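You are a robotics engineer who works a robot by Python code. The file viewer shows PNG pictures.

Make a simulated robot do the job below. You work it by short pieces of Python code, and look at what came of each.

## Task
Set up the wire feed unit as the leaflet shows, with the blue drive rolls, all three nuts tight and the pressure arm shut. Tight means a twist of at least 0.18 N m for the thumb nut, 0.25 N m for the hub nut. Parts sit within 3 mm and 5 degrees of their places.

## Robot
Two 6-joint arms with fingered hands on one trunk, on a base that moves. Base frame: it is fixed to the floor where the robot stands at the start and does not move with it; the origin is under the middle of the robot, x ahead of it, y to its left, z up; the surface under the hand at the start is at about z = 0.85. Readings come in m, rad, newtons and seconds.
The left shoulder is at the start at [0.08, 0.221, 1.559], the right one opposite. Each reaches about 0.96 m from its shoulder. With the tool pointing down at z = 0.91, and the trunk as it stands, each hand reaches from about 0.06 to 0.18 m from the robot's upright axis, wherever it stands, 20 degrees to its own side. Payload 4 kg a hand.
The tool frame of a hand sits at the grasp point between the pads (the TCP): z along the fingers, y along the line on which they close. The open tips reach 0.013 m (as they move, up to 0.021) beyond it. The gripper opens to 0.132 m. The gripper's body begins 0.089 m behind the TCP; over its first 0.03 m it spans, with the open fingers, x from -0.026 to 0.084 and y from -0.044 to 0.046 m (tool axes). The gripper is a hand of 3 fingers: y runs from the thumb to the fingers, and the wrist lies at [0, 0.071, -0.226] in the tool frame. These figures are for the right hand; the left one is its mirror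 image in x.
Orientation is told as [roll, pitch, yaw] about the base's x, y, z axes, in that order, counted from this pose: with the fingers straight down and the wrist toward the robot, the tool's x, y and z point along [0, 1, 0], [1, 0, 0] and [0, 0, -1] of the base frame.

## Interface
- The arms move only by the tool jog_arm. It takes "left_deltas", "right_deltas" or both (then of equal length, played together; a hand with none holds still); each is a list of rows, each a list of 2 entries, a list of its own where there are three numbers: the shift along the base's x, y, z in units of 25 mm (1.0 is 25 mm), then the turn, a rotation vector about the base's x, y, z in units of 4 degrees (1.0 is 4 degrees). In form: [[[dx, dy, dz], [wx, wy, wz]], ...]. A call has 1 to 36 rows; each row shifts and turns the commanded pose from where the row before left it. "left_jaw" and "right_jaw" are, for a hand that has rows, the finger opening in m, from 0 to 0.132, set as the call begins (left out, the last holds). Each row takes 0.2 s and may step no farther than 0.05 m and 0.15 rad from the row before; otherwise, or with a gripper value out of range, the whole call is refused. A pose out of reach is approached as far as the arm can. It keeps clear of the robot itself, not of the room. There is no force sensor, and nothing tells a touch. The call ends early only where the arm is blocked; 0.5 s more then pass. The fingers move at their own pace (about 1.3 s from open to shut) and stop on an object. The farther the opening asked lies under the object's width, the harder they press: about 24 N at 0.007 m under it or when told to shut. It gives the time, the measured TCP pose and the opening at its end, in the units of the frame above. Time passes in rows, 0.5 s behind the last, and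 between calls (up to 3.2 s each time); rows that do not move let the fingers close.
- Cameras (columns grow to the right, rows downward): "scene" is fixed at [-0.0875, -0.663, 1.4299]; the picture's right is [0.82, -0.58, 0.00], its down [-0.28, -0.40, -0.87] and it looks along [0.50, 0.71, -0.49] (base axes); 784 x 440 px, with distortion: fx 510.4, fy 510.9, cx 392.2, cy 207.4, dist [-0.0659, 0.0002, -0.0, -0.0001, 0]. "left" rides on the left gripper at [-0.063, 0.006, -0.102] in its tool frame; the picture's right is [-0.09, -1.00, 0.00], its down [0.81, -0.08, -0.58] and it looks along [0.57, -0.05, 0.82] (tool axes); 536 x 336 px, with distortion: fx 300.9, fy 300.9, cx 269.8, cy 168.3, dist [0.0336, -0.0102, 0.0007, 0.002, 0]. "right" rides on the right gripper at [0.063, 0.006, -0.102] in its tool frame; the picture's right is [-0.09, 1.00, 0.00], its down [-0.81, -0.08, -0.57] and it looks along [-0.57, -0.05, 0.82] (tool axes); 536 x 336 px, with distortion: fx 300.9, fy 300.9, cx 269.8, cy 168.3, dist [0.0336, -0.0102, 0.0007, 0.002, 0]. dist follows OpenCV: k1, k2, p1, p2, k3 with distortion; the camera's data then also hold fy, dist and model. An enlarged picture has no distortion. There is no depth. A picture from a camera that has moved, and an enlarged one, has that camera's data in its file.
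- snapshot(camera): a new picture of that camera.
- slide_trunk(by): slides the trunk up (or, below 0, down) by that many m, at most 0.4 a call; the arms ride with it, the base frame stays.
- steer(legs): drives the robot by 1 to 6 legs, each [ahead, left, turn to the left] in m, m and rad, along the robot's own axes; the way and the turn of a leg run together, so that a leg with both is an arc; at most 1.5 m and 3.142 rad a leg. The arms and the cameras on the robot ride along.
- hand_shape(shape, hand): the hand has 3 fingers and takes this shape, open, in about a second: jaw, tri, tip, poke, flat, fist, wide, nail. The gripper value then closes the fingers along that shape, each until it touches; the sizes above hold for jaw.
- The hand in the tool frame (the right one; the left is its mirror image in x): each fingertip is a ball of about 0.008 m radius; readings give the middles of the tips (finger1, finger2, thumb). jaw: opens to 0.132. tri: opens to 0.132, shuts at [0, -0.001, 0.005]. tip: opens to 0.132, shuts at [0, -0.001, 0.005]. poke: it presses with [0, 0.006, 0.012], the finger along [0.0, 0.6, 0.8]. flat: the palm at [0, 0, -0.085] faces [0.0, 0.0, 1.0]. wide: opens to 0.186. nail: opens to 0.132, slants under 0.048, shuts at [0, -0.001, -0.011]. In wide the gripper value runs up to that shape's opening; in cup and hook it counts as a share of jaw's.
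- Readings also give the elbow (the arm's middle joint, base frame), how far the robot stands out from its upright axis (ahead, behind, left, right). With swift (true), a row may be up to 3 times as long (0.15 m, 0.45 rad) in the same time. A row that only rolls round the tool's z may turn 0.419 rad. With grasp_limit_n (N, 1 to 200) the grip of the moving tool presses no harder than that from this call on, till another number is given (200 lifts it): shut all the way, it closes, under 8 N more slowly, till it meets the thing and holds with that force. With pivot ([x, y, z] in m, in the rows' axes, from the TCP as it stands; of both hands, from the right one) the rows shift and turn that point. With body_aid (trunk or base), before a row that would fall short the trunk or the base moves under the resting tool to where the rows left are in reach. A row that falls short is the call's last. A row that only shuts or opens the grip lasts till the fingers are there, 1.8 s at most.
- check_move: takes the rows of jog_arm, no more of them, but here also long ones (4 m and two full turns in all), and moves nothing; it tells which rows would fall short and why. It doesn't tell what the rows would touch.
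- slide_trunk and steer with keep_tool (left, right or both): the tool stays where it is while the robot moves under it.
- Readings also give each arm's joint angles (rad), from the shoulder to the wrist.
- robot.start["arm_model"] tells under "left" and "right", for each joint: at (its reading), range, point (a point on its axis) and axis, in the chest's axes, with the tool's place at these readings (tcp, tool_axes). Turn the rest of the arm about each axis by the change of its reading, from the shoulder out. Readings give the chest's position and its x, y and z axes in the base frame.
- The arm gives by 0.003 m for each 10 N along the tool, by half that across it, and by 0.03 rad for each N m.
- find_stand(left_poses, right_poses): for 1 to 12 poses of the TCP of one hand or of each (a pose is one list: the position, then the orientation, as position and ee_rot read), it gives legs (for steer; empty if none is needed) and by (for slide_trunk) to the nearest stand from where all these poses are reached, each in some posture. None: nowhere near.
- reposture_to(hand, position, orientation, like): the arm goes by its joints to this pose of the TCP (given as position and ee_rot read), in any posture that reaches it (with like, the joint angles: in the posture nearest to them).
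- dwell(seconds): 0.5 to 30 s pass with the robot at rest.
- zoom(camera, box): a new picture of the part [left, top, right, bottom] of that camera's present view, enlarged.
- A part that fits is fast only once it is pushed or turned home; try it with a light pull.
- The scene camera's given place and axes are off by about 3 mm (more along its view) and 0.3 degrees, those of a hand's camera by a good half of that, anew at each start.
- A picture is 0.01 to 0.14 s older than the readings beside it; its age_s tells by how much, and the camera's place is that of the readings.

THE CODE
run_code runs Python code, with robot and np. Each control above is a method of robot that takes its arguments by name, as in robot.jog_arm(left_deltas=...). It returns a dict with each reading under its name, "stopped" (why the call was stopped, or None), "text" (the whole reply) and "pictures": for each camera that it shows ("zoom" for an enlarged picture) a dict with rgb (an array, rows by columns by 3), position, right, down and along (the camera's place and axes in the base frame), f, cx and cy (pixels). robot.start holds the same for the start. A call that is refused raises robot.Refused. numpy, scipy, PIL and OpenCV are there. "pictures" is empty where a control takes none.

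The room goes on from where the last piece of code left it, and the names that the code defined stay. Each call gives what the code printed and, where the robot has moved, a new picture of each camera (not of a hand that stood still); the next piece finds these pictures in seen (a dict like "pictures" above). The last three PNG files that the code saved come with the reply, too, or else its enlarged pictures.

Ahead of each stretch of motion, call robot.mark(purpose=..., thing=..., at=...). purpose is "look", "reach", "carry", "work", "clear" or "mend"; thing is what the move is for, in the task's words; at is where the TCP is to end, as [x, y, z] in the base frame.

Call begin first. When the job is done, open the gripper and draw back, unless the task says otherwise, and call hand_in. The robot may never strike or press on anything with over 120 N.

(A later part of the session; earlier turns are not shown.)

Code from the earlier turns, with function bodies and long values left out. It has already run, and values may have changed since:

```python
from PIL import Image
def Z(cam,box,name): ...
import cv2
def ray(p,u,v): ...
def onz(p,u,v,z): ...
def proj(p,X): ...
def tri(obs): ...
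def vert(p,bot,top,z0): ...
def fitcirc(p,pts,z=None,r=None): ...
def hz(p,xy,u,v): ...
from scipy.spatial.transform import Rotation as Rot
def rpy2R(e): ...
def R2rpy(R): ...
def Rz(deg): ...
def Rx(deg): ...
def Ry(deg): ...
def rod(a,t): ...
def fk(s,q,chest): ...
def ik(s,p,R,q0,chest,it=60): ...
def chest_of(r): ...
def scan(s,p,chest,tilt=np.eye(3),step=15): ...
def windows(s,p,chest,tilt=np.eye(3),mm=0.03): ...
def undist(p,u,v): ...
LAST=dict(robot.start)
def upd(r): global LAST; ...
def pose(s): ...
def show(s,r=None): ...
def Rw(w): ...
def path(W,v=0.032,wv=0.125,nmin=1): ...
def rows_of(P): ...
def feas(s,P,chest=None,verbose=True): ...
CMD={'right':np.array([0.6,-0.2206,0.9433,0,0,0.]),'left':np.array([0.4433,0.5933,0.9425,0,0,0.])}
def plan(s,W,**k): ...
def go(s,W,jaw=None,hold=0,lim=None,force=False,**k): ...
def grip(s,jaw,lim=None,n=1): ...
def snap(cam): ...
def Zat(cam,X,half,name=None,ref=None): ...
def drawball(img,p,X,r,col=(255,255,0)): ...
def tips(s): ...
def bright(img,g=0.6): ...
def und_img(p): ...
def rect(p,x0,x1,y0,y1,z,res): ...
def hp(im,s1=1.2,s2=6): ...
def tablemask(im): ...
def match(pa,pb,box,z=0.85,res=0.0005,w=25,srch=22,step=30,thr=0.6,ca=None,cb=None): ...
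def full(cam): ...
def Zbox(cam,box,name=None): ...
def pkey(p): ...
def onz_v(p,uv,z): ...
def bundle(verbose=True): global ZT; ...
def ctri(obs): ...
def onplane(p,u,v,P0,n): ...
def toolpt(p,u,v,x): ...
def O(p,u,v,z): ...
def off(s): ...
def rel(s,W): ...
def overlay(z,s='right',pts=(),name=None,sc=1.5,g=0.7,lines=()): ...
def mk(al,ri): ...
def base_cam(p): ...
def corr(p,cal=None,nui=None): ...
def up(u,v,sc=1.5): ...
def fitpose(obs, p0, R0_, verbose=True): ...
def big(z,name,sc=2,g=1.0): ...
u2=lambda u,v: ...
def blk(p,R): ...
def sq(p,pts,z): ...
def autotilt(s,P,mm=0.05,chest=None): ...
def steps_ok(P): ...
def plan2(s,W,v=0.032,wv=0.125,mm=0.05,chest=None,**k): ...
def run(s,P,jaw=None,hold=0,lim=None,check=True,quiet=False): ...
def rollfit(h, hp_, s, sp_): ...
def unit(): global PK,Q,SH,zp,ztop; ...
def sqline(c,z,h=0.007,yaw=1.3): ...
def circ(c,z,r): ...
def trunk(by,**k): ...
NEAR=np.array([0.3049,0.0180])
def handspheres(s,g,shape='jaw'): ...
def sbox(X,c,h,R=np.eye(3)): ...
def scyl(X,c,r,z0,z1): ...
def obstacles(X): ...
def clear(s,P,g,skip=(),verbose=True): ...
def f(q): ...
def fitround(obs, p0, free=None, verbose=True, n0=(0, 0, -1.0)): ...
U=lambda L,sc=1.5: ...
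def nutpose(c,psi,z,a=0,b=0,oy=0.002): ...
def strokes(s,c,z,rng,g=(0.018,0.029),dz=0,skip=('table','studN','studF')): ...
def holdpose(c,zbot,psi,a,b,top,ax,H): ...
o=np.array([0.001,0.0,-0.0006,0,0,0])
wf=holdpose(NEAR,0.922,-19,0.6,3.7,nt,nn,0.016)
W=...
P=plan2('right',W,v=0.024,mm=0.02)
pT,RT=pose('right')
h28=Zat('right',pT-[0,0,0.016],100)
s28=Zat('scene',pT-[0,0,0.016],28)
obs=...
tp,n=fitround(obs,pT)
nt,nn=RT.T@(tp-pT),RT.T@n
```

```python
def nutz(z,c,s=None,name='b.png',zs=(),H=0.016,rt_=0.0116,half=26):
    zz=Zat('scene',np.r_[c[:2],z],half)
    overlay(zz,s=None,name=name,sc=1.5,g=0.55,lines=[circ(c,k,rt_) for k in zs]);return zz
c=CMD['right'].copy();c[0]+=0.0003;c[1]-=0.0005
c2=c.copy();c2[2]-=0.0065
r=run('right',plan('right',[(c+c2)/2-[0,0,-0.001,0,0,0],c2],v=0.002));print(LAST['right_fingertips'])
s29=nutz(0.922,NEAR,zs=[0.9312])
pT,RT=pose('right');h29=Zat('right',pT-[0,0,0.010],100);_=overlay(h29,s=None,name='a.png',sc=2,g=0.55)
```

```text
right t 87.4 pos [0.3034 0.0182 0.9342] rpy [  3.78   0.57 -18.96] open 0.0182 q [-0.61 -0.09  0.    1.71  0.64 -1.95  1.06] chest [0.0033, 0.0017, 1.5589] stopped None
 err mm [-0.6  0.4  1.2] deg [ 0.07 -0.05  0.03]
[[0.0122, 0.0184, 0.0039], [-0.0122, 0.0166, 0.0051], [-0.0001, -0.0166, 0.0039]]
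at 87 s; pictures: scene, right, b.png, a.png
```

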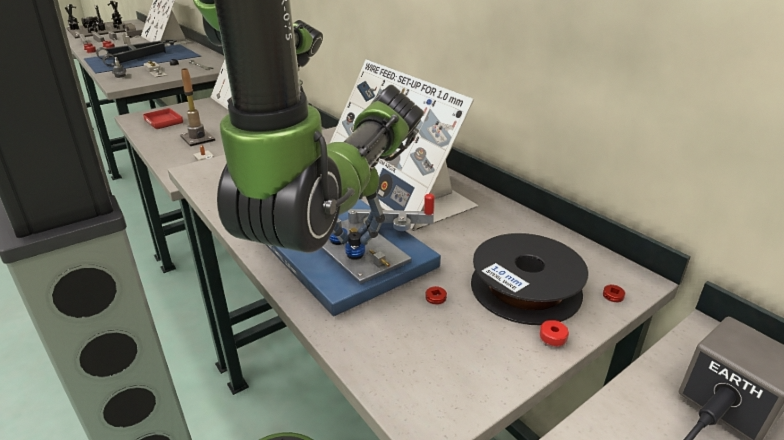

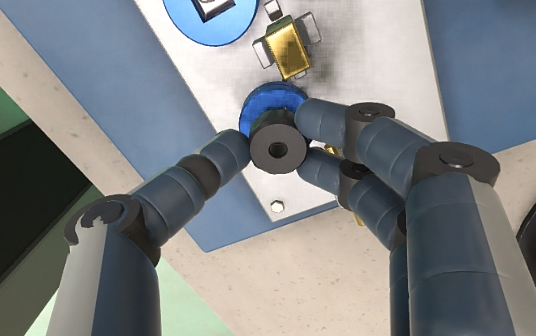

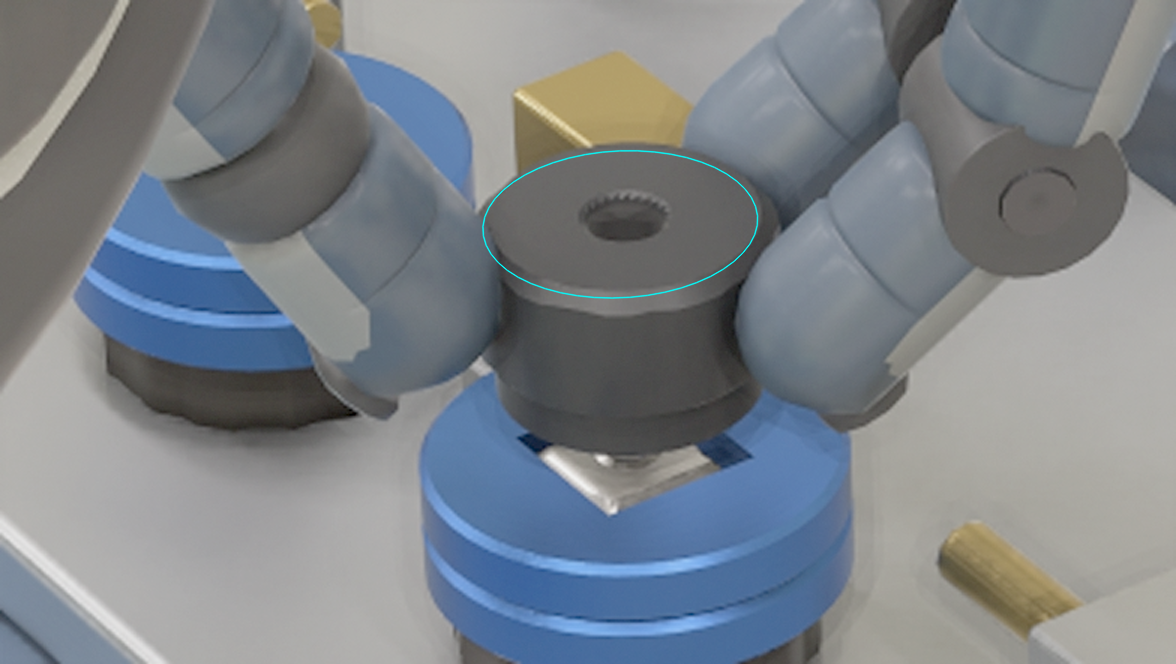

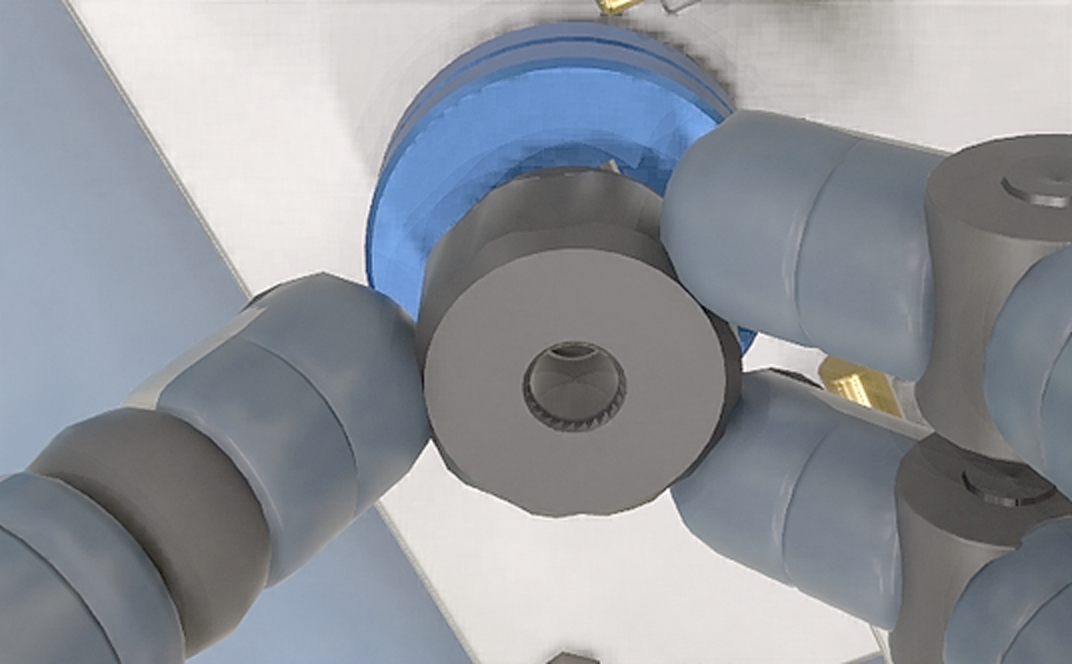

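```python
def topz(zz,c,u,v): return hz(corr(zz),c,*up(u,v))
print(topz(s29,NEAR,625,215))
c=CMD['right'].copy();c[2]-=0.0018
r=run('right',plan('right',[c],v=0.002));print(LAST['right_fingertips'])
s30=nutz(0.922,NEAR,zs=[0.9312])
```

```text
[0.3053 0.0178 0.932 ]
right t 88.0 pos [0.3032 0.0181 0.9316] rpy [  3.67   0.57 -18.96] open 0.0183 q [-0.61 -0.09  0.    1.7   0.64 -1.95  1.06] chest [0.003, 0.0017, 1.559] stopped None
 err mm [-0.8  0.3  0.4] deg [-0.04 -0.01  0.04]
[[0.0122, 0.0184, 0.0039], [-0.0127, 0.0171, 0.0049], [-0.0001, -0.0166, 0.0039]]
at 88 s; pictures: scene, b.png
```

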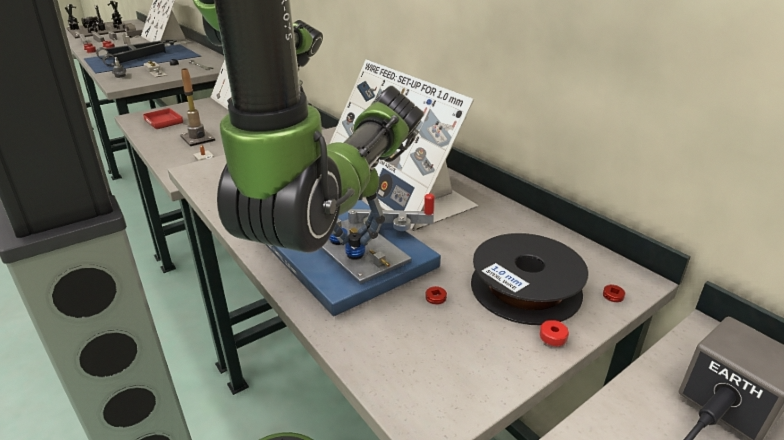

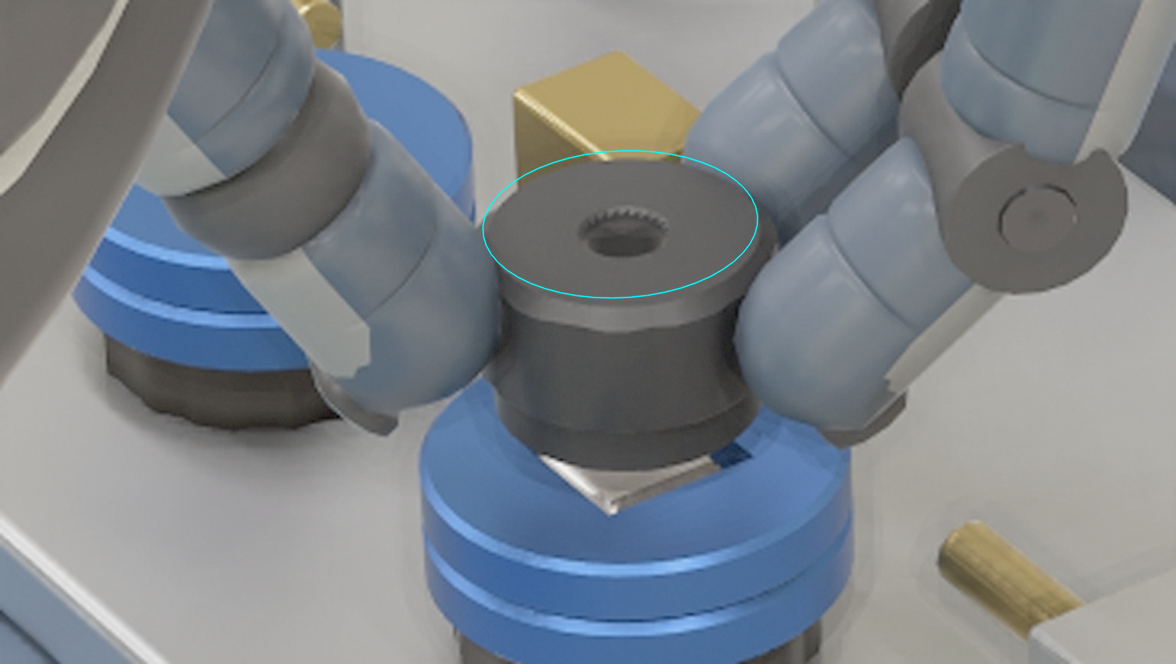

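```python
print(topz(s30,NEAR,624,231))
c=CMD['right'].copy();c[2]-=0.0035
r=run('right',plan('right',[c],v=0.002));print(LAST['right_fingertips'])
s31=nutz(0.922,NEAR,zs=[0.9249])
```

```text
[0.3052 0.0178 0.9304]
right t 88.6 pos [0.3018 0.017  0.9301] rpy [  3.78   0.46 -18.96] open 0.0185 q [-0.61 -0.09  0.    1.7   0.64 -1.94  1.05] chest [0.0029, 0.0024, 1.5588] stopped None
 err mm [-2.2 -0.8  2.4] deg [ 0.03 -0.16  0.03]
[[0.0112, 0.0172, 0.0035], [-0.0127, 0.0171, 0.0049], [-0.0001, -0.0166, 0.0039]]
at 89 s; pictures: scene, b.png
```

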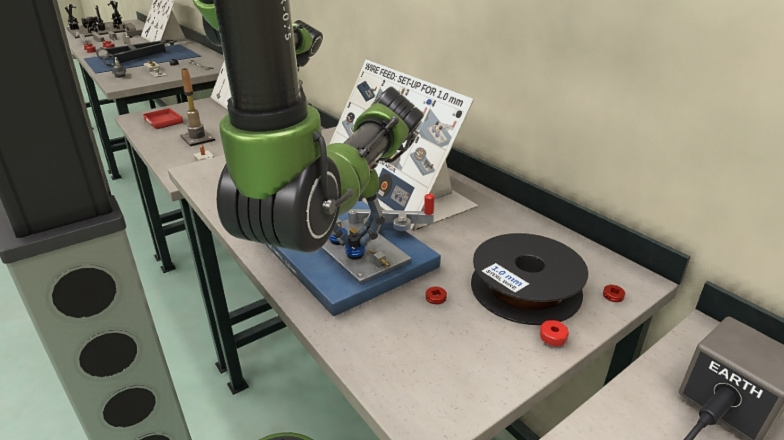

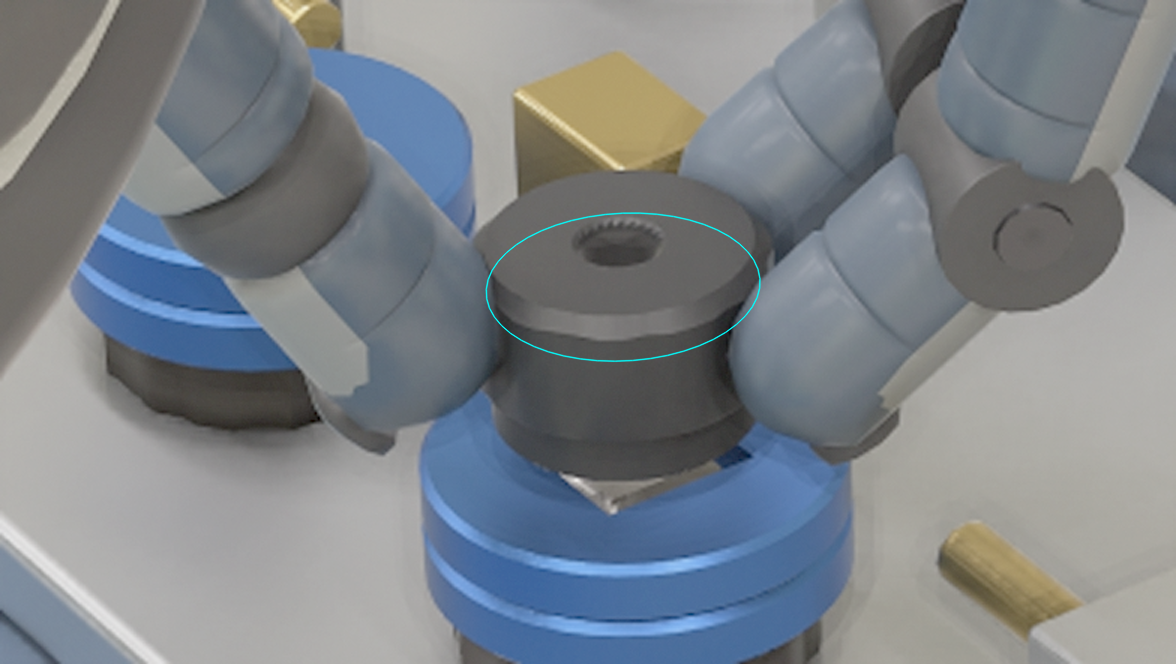

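```python
def arc(w0,cen,psi1,dz=0,step=8.0,a1=None,b1=None):
    n=int(np.ceil(abs(psi1-w0[3])/step));P=[]
    for t in np.linspace(0,1,n+1):
        w=np.array(w0,float);d=(psi1-w0[3])*t;w[3]+=d
        w[:2]=cen[:2]+(Rz(d)@np.r_[w0[:2]-cen[:2],0])[:2];w[2]+=dz*t;P.append(w)
    return np.array(P)
robot.mark(purpose='work',thing='first thumb nut',at=[0.305,0.020,0.929])
c=CMD['right'].copy();cen=c[:3]+Rw(c)@(nt+nn*0.004);print(cen,topz(s31,NEAR,618,241))
P=arc(c,cen,-96,dz=0.0);clear('right',P+[0,0,0.002,0,0,0],0.018,skip=('studN',))
r=run('right',P,lim=10);print(LAST['right_fingertips'])
s32=nutz(0.922,NEAR,zs=[0.9294])
pT,RT=pose('right');h30=Zat('right',pT-[0,0,0.005],100);_=overlay(h30,s=None,name='a.png',sc=2,g=0.55)
```

```text
[0.3062 0.0175 0.9212] [0.3047 0.0181 0.9294]
 clear: [('block', 1.3, 10, 'th'), ('rollN', 4.7, 10, 'f-nail'), ('tube', 9.3, 0, 'f-nail'), ('rollF', 18.5, 9, 'thnail'), ('out', 19.8, 4, 'f-')]
right t 91.1 pos [0.3048 0.0202 0.93  ] rpy [  3.44   0.8  -95.8 ] open 0.0176 q [-0.69 -0.31  0.    1.89  0.51 -1.05  2.21] chest [0.0022, 0.0029, 1.5575] stopped None
 err mm [-1.2  0.4  2.3] deg [0.23 0.24 0.2 ]
[[0.0121, 0.0164, 0.0047], [-0.012, 0.0156, 0.0055], [-0.0001, -0.0166, 0.0039]]
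at 91 s; pictures: scene, right, b.png, a.png
```

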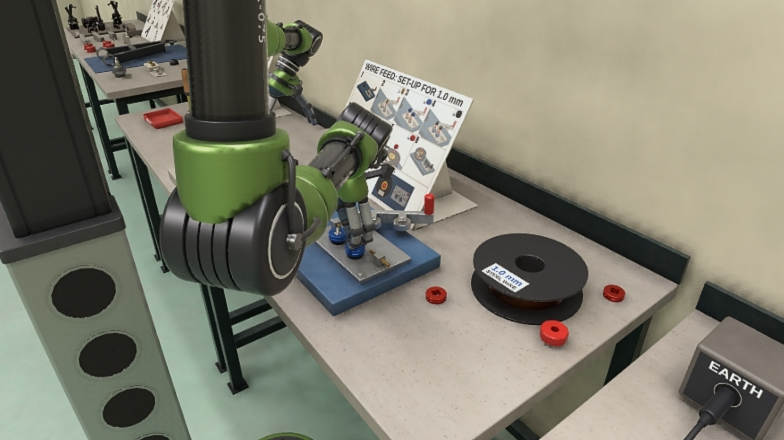

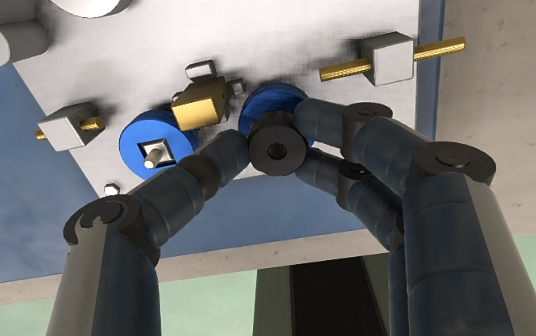

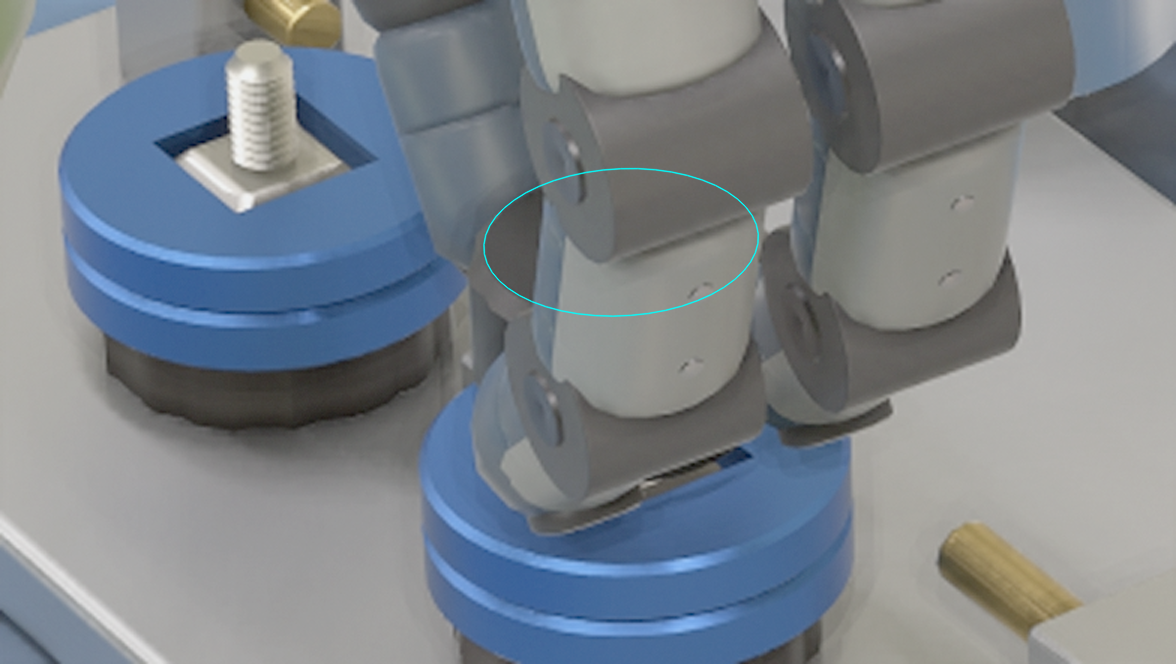

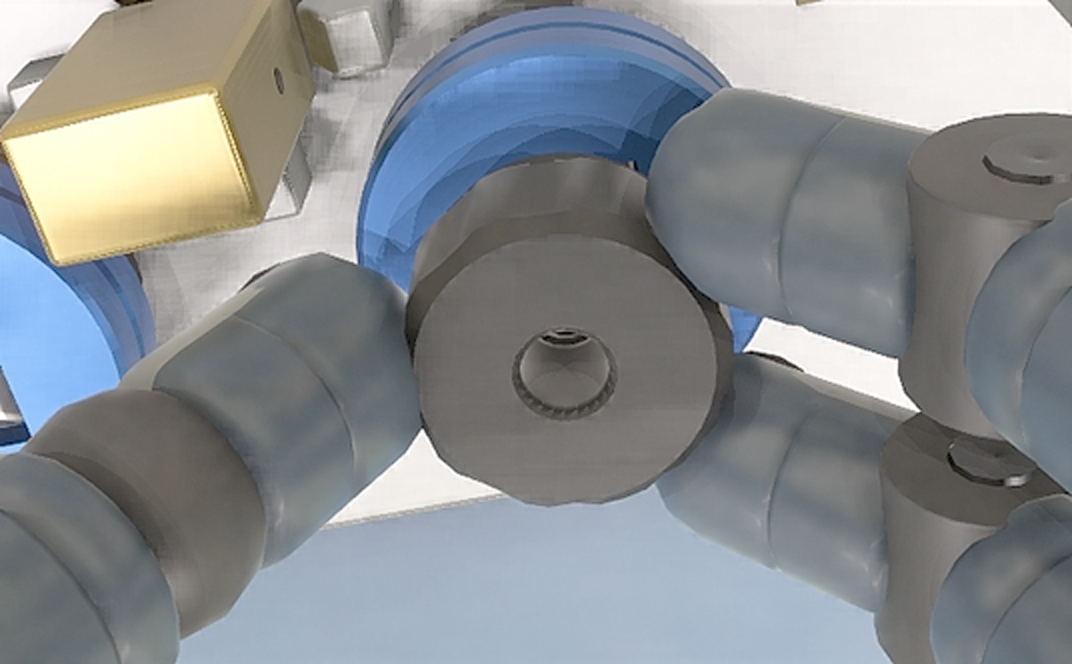

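```python
def rowsrun(s,rows,jaw=None,lim=None,end=None):
    kw={s+'_deltas':rows}
    if jaw is not None: kw[s+'_jaw']=jaw
    if lim is not None: kw['grasp_limit_n']=lim
    r=upd(robot.jog_arm(**kw))
    if r['stopped']: print('STOPPED',r['text']);raise Exception('stopped')
    if end is not None: CMD[s]=np.array(end,float)
    return r
Z0=[[0,0,0],[0,0,0]]
def errs(s):
    p,R=pose(s);return ((p-CMD[s][:3])*1000).round(1),np.degrees(Rot.from_matrix(R@Rw(CMD[s]).T).as_rotvec()).round(2)
CEN=NEAR+[0.0011,-0.0002]
c=CMD['right'].copy();tgt=nutpose(CEN,-18,0.9295,oy=0.001)
P=np.array([nutpose(CEN,c[3]+(tgt[3]-c[3])*t,c[2]+(tgt[2]-c[2])*min(1,3*t),c[4]*(1-t),c[5]*(1-t),oy=0.002-0.001*t) for t in np.linspace(0,1,11)]);P[0]=c
print(steps_ok(P));feas('right',P);clear('right',P+[-0.001,0,0.0006,0,0,0],0.028,skip=('studN',))
r=rowsrun('right',[Z0]+rows_of(P),jaw=0.028,end=P[-1]);show('right');print(errs('right'))
s33=nutz(0.922,NEAR,zs=[0.9294])
pT,RT=pose('right');h31=Zat('right',pT-[0,0,0.005],100);_=overlay(h31,name='a.png',sc=2,g=0.55)
```

```text
True
n 10 margins [0.69, 0.7, 0.72, 0.65, 0.55, 0.45, 0.35, 0.26, 0.18, 0.1, 0.02] q_end [-0.63 -0.04  0.    1.65  0.61 -1.98  1.09]
 clear: [('block', 0.9, 0, 'th'), ('rollN', 6.3, 0, 'f-nail'), ('tube', 9.2, 1, 'f+nail'), ('rollF', 13.7, 1, 'thnail'), ('out', 16.3, 6, 'f-nail')]
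right t 94.5 pos [0.304  0.0189 0.929 ] rpy [  0.11   0.29 -18.05] open 0.0281 q [-0.64 -0.06  0.    1.66  0.61 -1.98  1.09] chest [0.0033, 0.0011, 1.5589] stopped None
(array([-1. ,  0.8, -0.5]), array([ 0.2 ,  0.24, -0.05]))
at 95 s; pictures: scene, right, b.png, a.png
```

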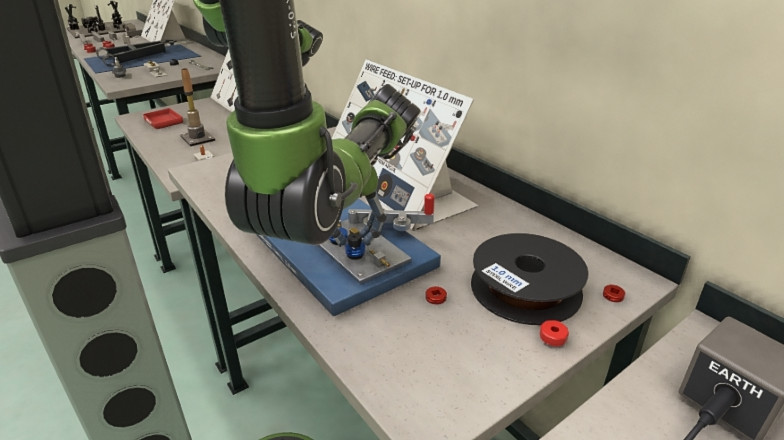

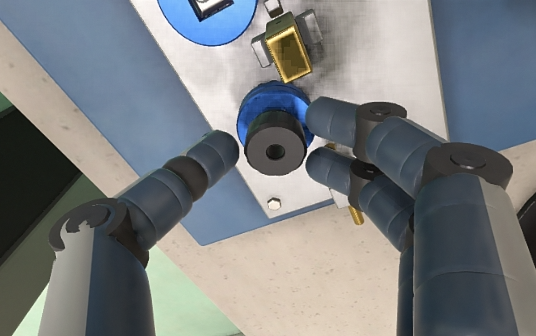

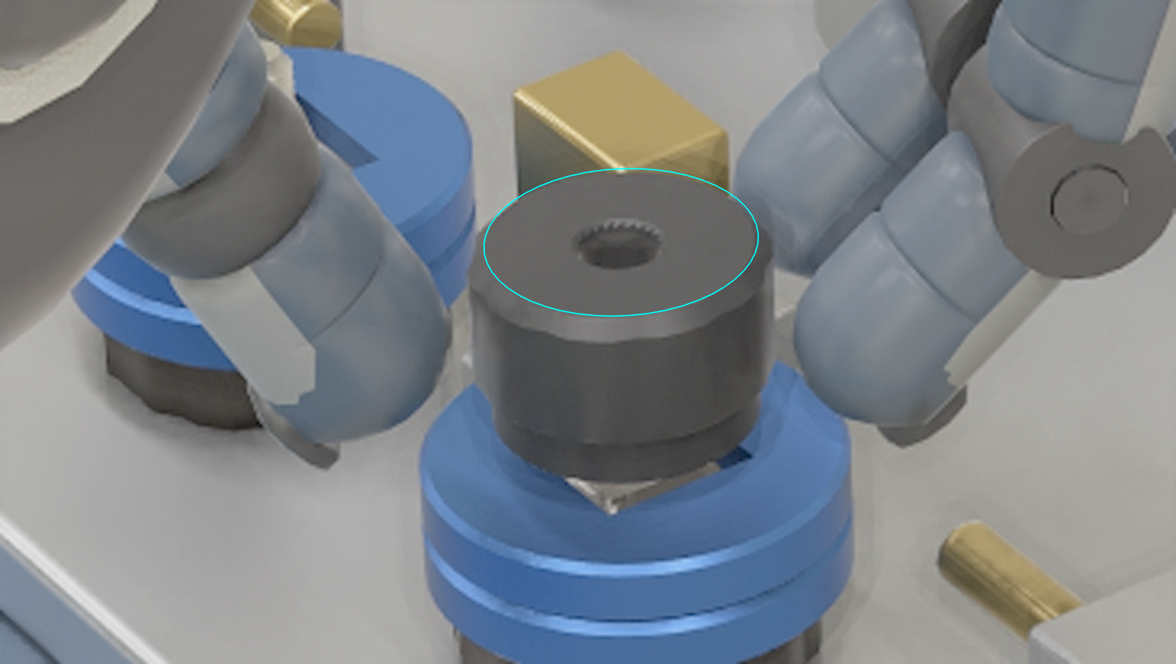

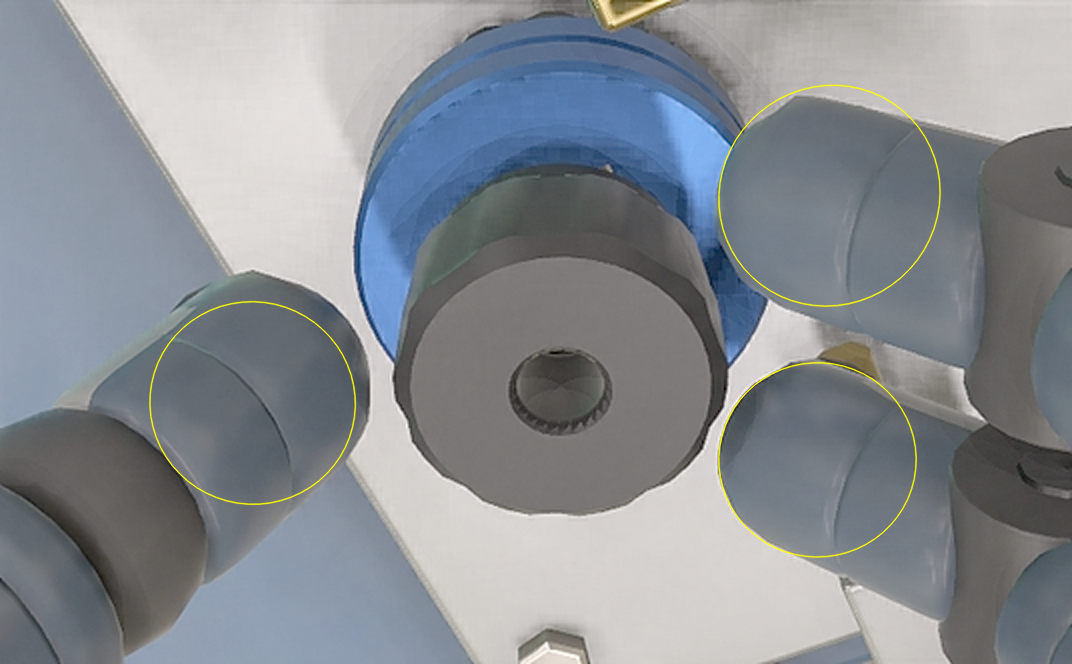

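```python
X,e=ctri([(h31,*u2(560,391)),(s33,*up(617,243.5))]);print(X,e,RT.T@(X-pT))
def roll(d): return [[0,0,0],[0,0,d/4]]
def stroke(s,span,dz,lim=12,g=0.030,ret=True,nf=6,log=None):
    # close, turn clockwise by span; then open and turn back
    c=CMD[s].copy();e=c.copy();e[3]-=span
    w=np.ones(nf);w[0]=0.7;w[-1]=0.7;w*=span/w.sum()
    rowsrun(s,[Z0]+[roll(-d) for d in w],jaw=0.0,lim=lim,end=e)
    out=[errs(s),LAST[s+'_opening']]
    if log: log()
    if ret: back(s,span,dz,g)
    return out
def back(s,span,dz,g=0.030):
    e=CMD[s].copy();e[3]+=span;e[2]+=dz
    n=int(np.ceil((span-8)/19))
    rowsrun(s,[Z0]+[roll((span-8)/n)]*n+[[[0,0,dz/0.025],[0,0,2.0]]],jaw=g,end=e)
c=CMD['right'].copy();c[:2]=NEAR+[0.0008,-0.0003];c[2]=0.9295
r=run('right',plan('right',[c]),quiet=True)
print(robot.check_move(right_deltas=[roll(-13)]*6+[roll(19.5)]*4)['text'])
for i in range(2):
    print(stroke('right',79,-0.00025),LAST['time_s'],errs('right'))
s34=nutz(0.922,NEAR,zs=[0.9294])
pT,RT=pose('right');h32=Zat('right',pT-[0,0,0.005],100);_=overlay(h32,name='a.png',sc=2,g=0.55)
```

```text
[0.3052 0.0188 0.9286] [0.13, 0.13] [0.0003 0.0011 0.0004]
every row is in reach
right fingertips at the last pose, as now bent (base frame): [[0.329, 0.022, 0.925], [0.321, 0.0, 0.925], [0.283, 0.025, 0.926]]
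[(array([-1.6, -0.3, -0.1]), array([ 0.01,  0.06, -0.  ])), 0.0178] 100.0 (array([-1.9, -0.8,  0.6]), array([-0.09,  0.09,  0.01]))
[(array([-2. ,  1.2,  0.1]), array([ 0.27,  0.31, -0.  ])), 0.0177] 104.9 (array([-1.2,  0. ,  2.1]), array([-0.11,  0.04,  0.01]))
at 105 s; pictures: scene, b.png, a.png
```

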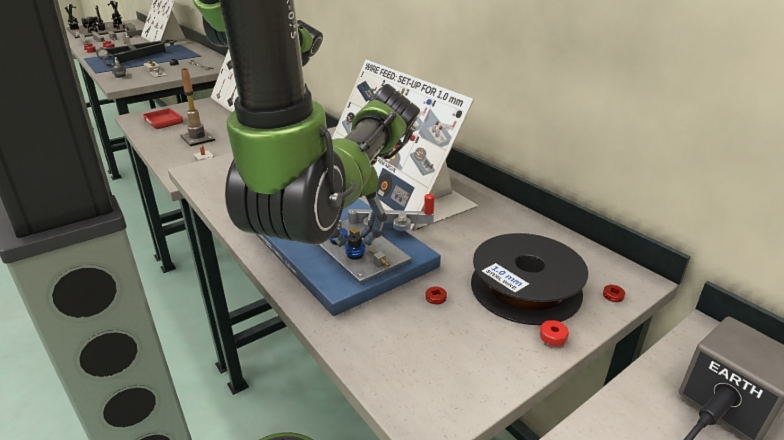

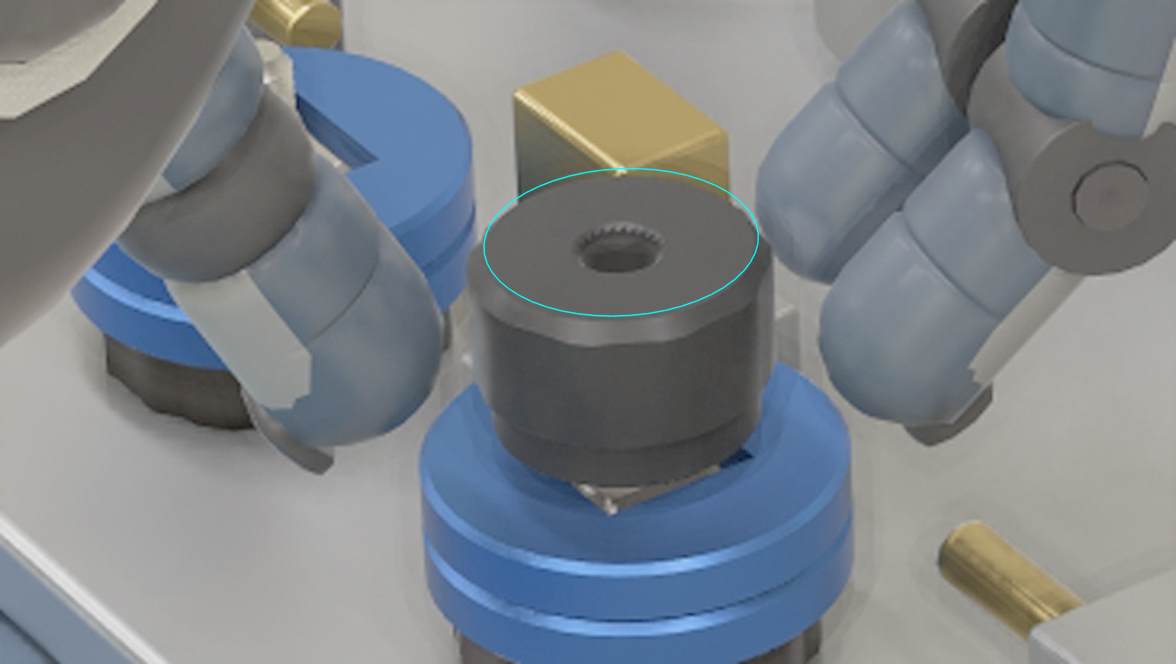

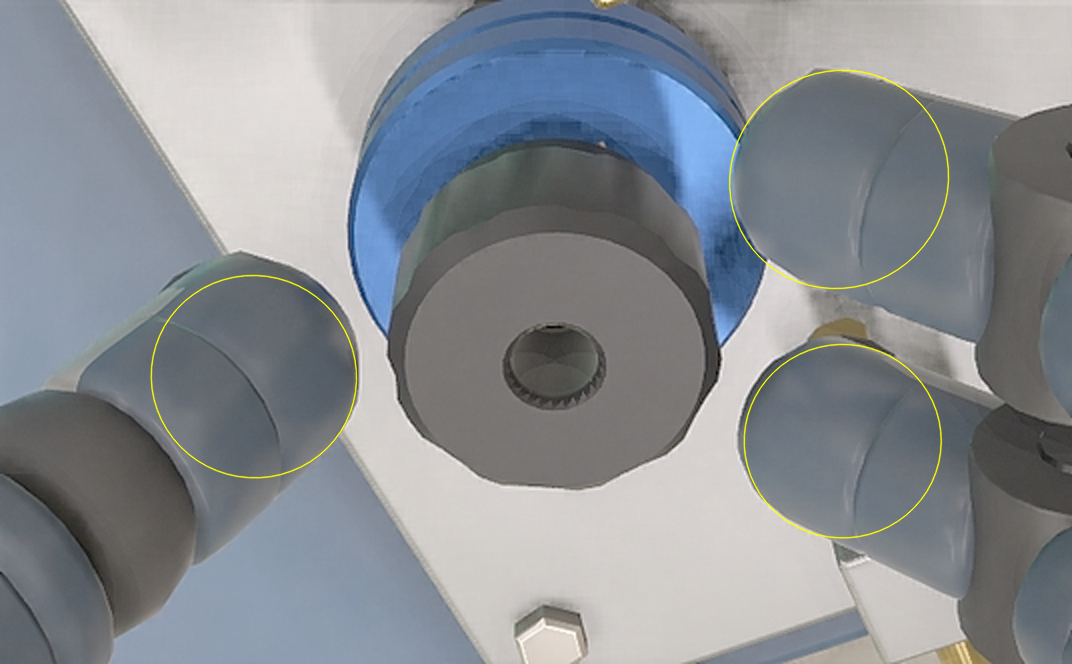

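```python
class Track:
    def __init__(s,c,zz,u,v,half=26,zc=0.922,w=(42,24)):
        s.c=c;s.half=half;s.zc=zc;s.w=w;g=cv2.cvtColor(zz['rgb'],cv2.COLOR_RGB2GRAY).astype(np.float32)
        s.t=cv2.getRectSubPix(g,(2*w[0]+1,2*w[1]+1),(u,v));s.u,s.v=u,v
    def __call__(s,name=None):
        zz=Zat('scene',np.r_[s.c[:2],s.zc],s.half);s.last=zz
        g=cv2.cvtColor(zz['rgb'],cv2.COLOR_RGB2GRAY).astype(np.float32)
        cc=cv2.matchTemplate(g,s.t,cv2.TM_CCOEFF_NORMED);x0,y0=int(s.u-s.w[0])-12,int(s.v-s.w[1])-12
        sub=cc[y0:y0+40,x0:x0+25];y,x=np.unravel_index(sub.argmax(),sub.shape);y+=y0;x+=x0
        dy=0.5*(cc[y-1,x]-cc[y+1,x])/(cc[y-1,x]-2*cc[y,x]+cc[y+1,x])
        s.u,s.v=x+s.w[0],y+dy+s.w[1]
        return round(float(hz(corr(zz),s.c,s.u,s.v)[2]),5),round(float(cc[y,x]),2)
tr=Track(NEAR,s34,*up(619,248));print(tr())
zprev=tr()[0]
for i in range(13):
    o_=stroke('right',79 if i<7 else 77,-0.00022);zz,q_=tr()
    print(i,o_,LAST['time_s'],zz,q_,round((zprev-zz)*1000,2))
    if abs(o_[0][1][2])>0.4 or zprev-zz<0.00008: break
    zprev=zz
_=overlay(tr.last,s=None,name='b.png',sc=1.5,g=0.55,lines=[circ(NEAR,0.9249,0.0116)])
pT,RT=pose('right');h32=Zat('right',pT-[0,0,0.005],100);_=overlay(h32,name='a.png',sc=2,g=0.55);print(CMD['right'])
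```

```text
(0.92871, 0.99)
0 [(array([-2. ,  0.2,  0.5]), array([0.03, 0.28, 0.06])), 0.017] 109.9 0.92851 0.97 0.2
1 [(array([-1.9,  0.6,  2. ]), array([ 0.  ,  0.  , -0.17])), 0.0169] 115.0 0.92829 0.98 0.22
2 [(array([-1.4, -0.1,  0.3]), array([-0.01, -0.06, -0.  ])), 0.0174] 120.6 0.92807 0.98 0.22
3 [(array([ 0.1,  0.8, -0.8]), array([-0.11,  0.07,  0.17])), 0.017] 125.6 0.92785 0.98 0.22
4 [(array([-0.4,  0.8, -0. ]), array([ 0.18,  0.09, -0.23])), 0.0164] 130.7 0.92766 0.99 0.19
5 [(array([-1.3,  0.2,  0.8]), array([0.01, 0.06, 0.23])), 0.0169] 136.2 0.92743 0.97 0.23
6 [(array([-1.4, -1. , -0.5]), array([0.03, 0.23, 0.17])), 0.0188] 141.1 0.92729 0.96 0.14
7 [(array([-0.7, -0.3,  0.4]), array([ 0.21,  0.38, -0.34])), 0.0187] 146.1 0.92708 0.97 0.21
8 [(array([-1. ,  0. ,  0.2]), array([-0.22,  0.13, -0.11])), 0.0192] 150.9 0.92682 0.95 0.26
9 [(array([-0.6,  0.2,  0.7]), array([-0.  , -0.06,  0.12])), 0.0192] 155.8 0.92673 0.95 0.09
10 [(array([-1.9,  1. ,  0.2]), array([-0.1 ,  0.18, -0.34])), 0.0177] 160.9 0.9265 0.96 0.23
11 [(array([-1.5, -1.3,  0.8]), array([-0.03,  0.29,  0.29])), 0.0166] 165.9 0.92622 0.95 0.28
12 [(array([-1.7,  0.8,  0.4]), array([0.08, 0.22, 0.18])), 0.0177] 171.0 0.92602 0.96 0.2
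[  0.3057   0.0177   0.9261 -18.       0.       0.    ]
at 171 s; pictures: scene, b.png, a.png
```

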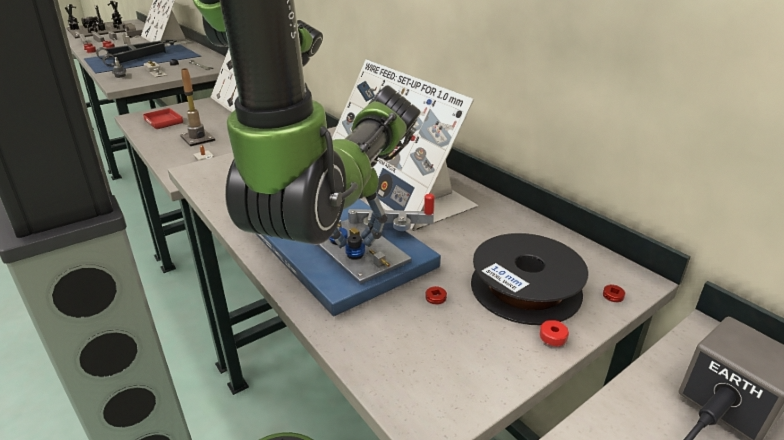

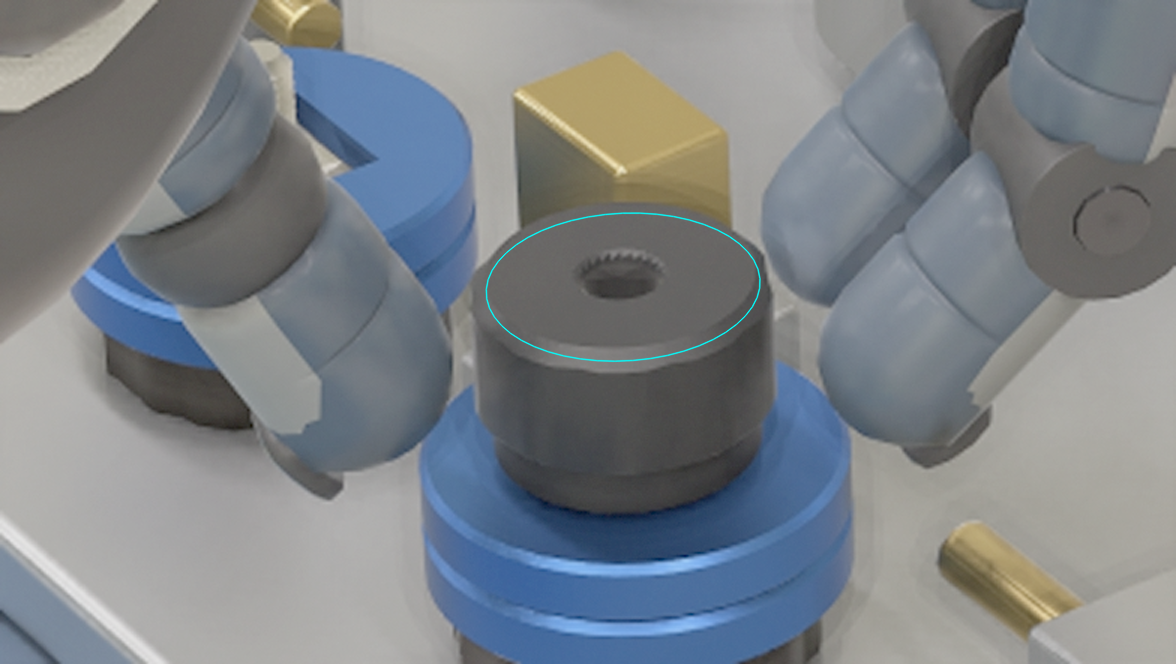

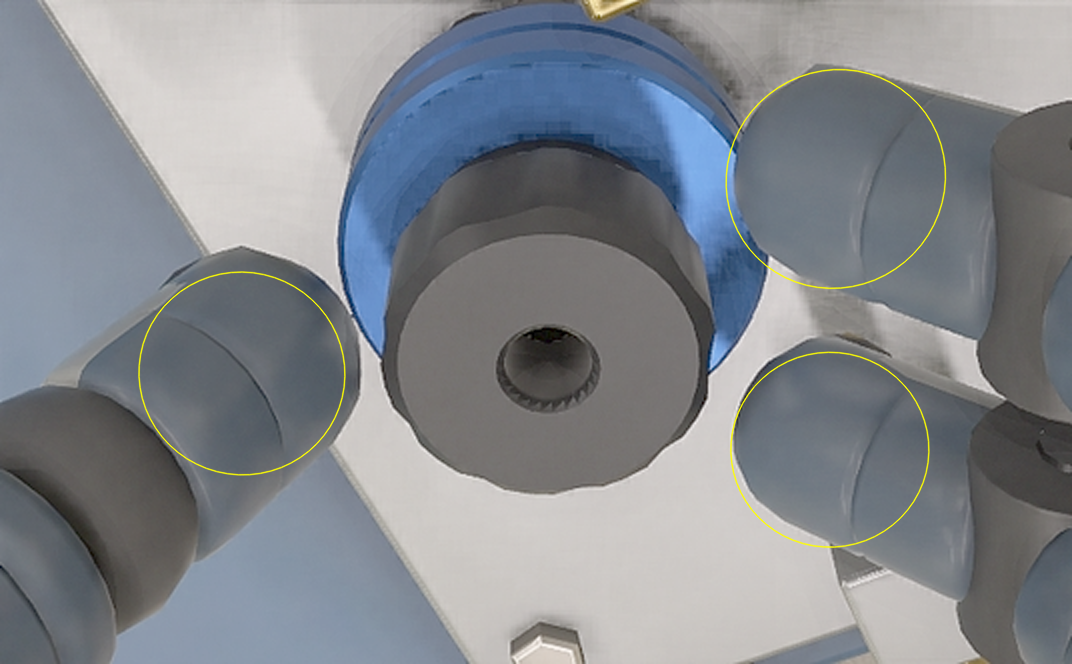

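```python
def yawdiff(p0,p1,c,z=0.905,R=0.075,rin=0.022,vmax=128):
    c0=corr(p0);c1=dict(c0);c1['rgb']=p1['rgb'];res=0.0004
    box=(c[0]-R,c[0]+R,c[1]-R,c[1]+R)
    A,oa=rect(c0,*box,z,res);B,ob=rect(c1,*box,z,res)
    xs=np.arange(box[0],box[1],res);ys=np.arange(box[2],box[3],res);X,Y=np.meshgrid(xs,ys)
    uv=proj(c0,np.stack([X,Y,np.full_like(X,z)],-1))
    side=(uv[...,0]>285)if p0['cam']=='right' else (uv[...,0]<255)
    m=oa&(np.hypot(X-c[0],Y-c[1])>rin)&(uv[...,1]<np.where(side,92,vmax))&(uv[...,1]>8)&(uv[...,0]>15)&(uv[...,0]<520)
    a=hp(A,1.0,5);b=hp(B,1.0,5);Wm=np.eye(2,3,dtype=np.float32)
    cc,Wm=cv2.findTransformECC(a,b,Wm,cv2.MOTION_EUCLIDEAN,(3,100,1e-6),m.astype(np.uint8),1)
    return round(float(-np.degrees(np.arctan2(Wm[1,0],Wm[0,0]))),3),round(cc,2)
ENDS=[]
def logend(s='right'): ENDS.append(full(s))
for i in range(6):
    o_=stroke('right',76,-0.00018,lim=14,log=logend);zz,q_=tr()
    yd=yawdiff(ENDS[0],ENDS[-1],NEAR)
    print(i,o_,LAST['time_s'],zz,q_,round((zprev-zz)*1000,2),'yaw lag',yd)
    if i>0 and (abs(yd[0])>0.25 or zprev-zz<0.00006): zprev=zz;break
    zprev=zz
_=overlay(tr.last,s=None,name='b.png',sc=1.5,g=0.55,lines=[circ(NEAR,0.9249,0.0116)])
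Image.fromarray(np.vstack([np.hstack([bright(e['rgb'][20:240,120:420],0.55) for e in ENDS[-3:]])])).resize((300*len(ENDS[-3:])*3//2,330)).save('a.png');print(CMD['right'])
```

```text
0 [(array([-1.7,  0.8,  0.4]), array([ 0.13,  0.16, -0.08])), 0.0174] 176.0 0.92583 0.96 0.19 yaw lag (0.0, 1.0)
1 [(array([-1.5,  0.8,  0.3]), array([-0.03,  0.35,  0.09])), 0.0187] 181.1 0.92567 0.98 0.16 yaw lag (0.167, 0.99)
2 [(array([-2.1,  1.8,  1.4]), array([0.31, 0.38, 0.15])), 0.0178] 186.4 0.92547 0.98 0.2 yaw lag (0.283, 0.96)
[  0.3057   0.0177   0.9256 -18.       0.       0.    ]
at 186 s; pictures: scene, b.png, a.png
```

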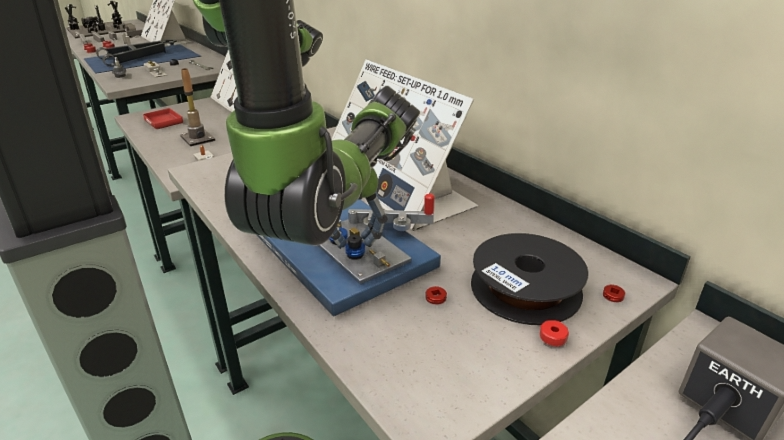

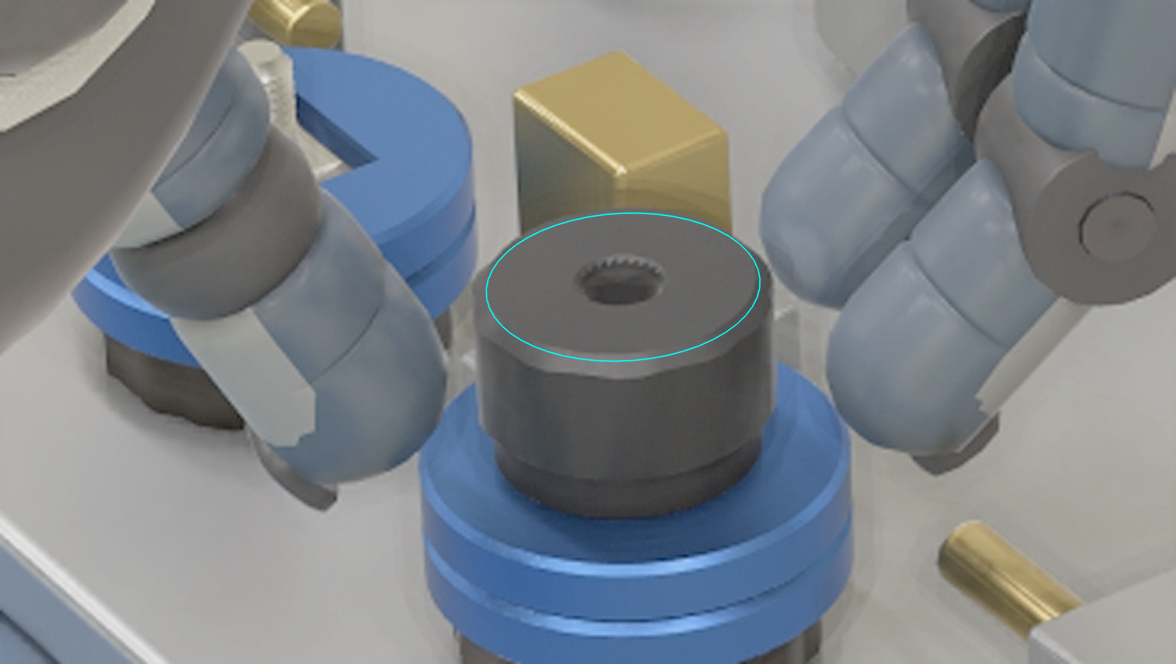

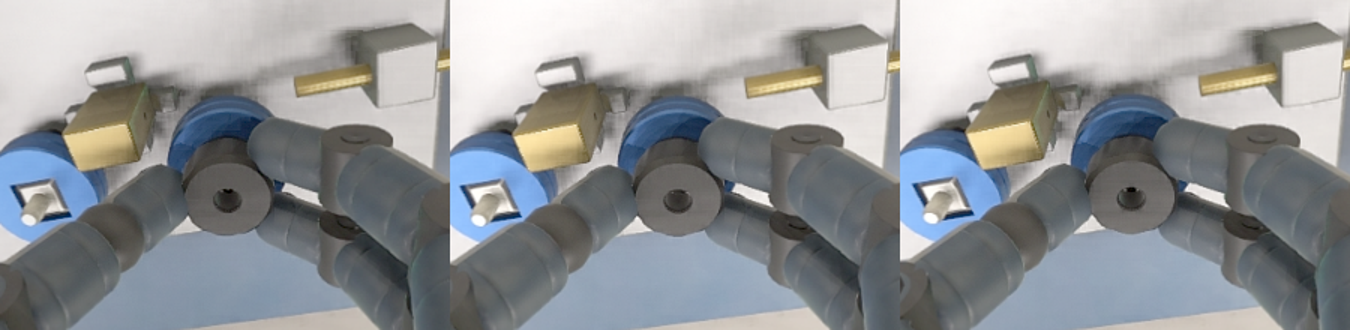

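```python
def hzoom(s): return Zbox(s,[215,100,335,190] if s=='right' else [201,100,321,190])
def stroke2(s,span,lim,ref,c,nf=7):
    grip_=rowsrun(s,[Z0],jaw=0.0,lim=lim);a=hzoom(s)
    e=CMD[s].copy();e[3]-=span;w=np.ones(nf);w[0]=0.7;w[-1]=0.6;w*=span/w.sum()
    rowsrun(s,[roll(-d) for d in w],end=e);b=hzoom(s);E=full(s)
    print(errs(s),LAST[s+'_opening'],LAST[s+'_fingertips'],'yaw lag',yawdiff(ref,E,c))
    Image.fromarray(np.hstack([bright(a['rgb'],0.5),bright(b['rgb'],0.5)])).save('a.png');return E
E=stroke2('right',76,18,ENDS[0],NEAR)
```

```text
(array([-0.7, -0.4,  1.4]), array([0.18, 0.16, 0.38])) 0.017 [[0.0122, 0.0137, 0.0047], [-0.0122, 0.0151, 0.0052], [0.0, -0.0183, 0.0038]] yaw lag (0.567, 0.97)
at 190 s; pictures: scene, right, a.png
```

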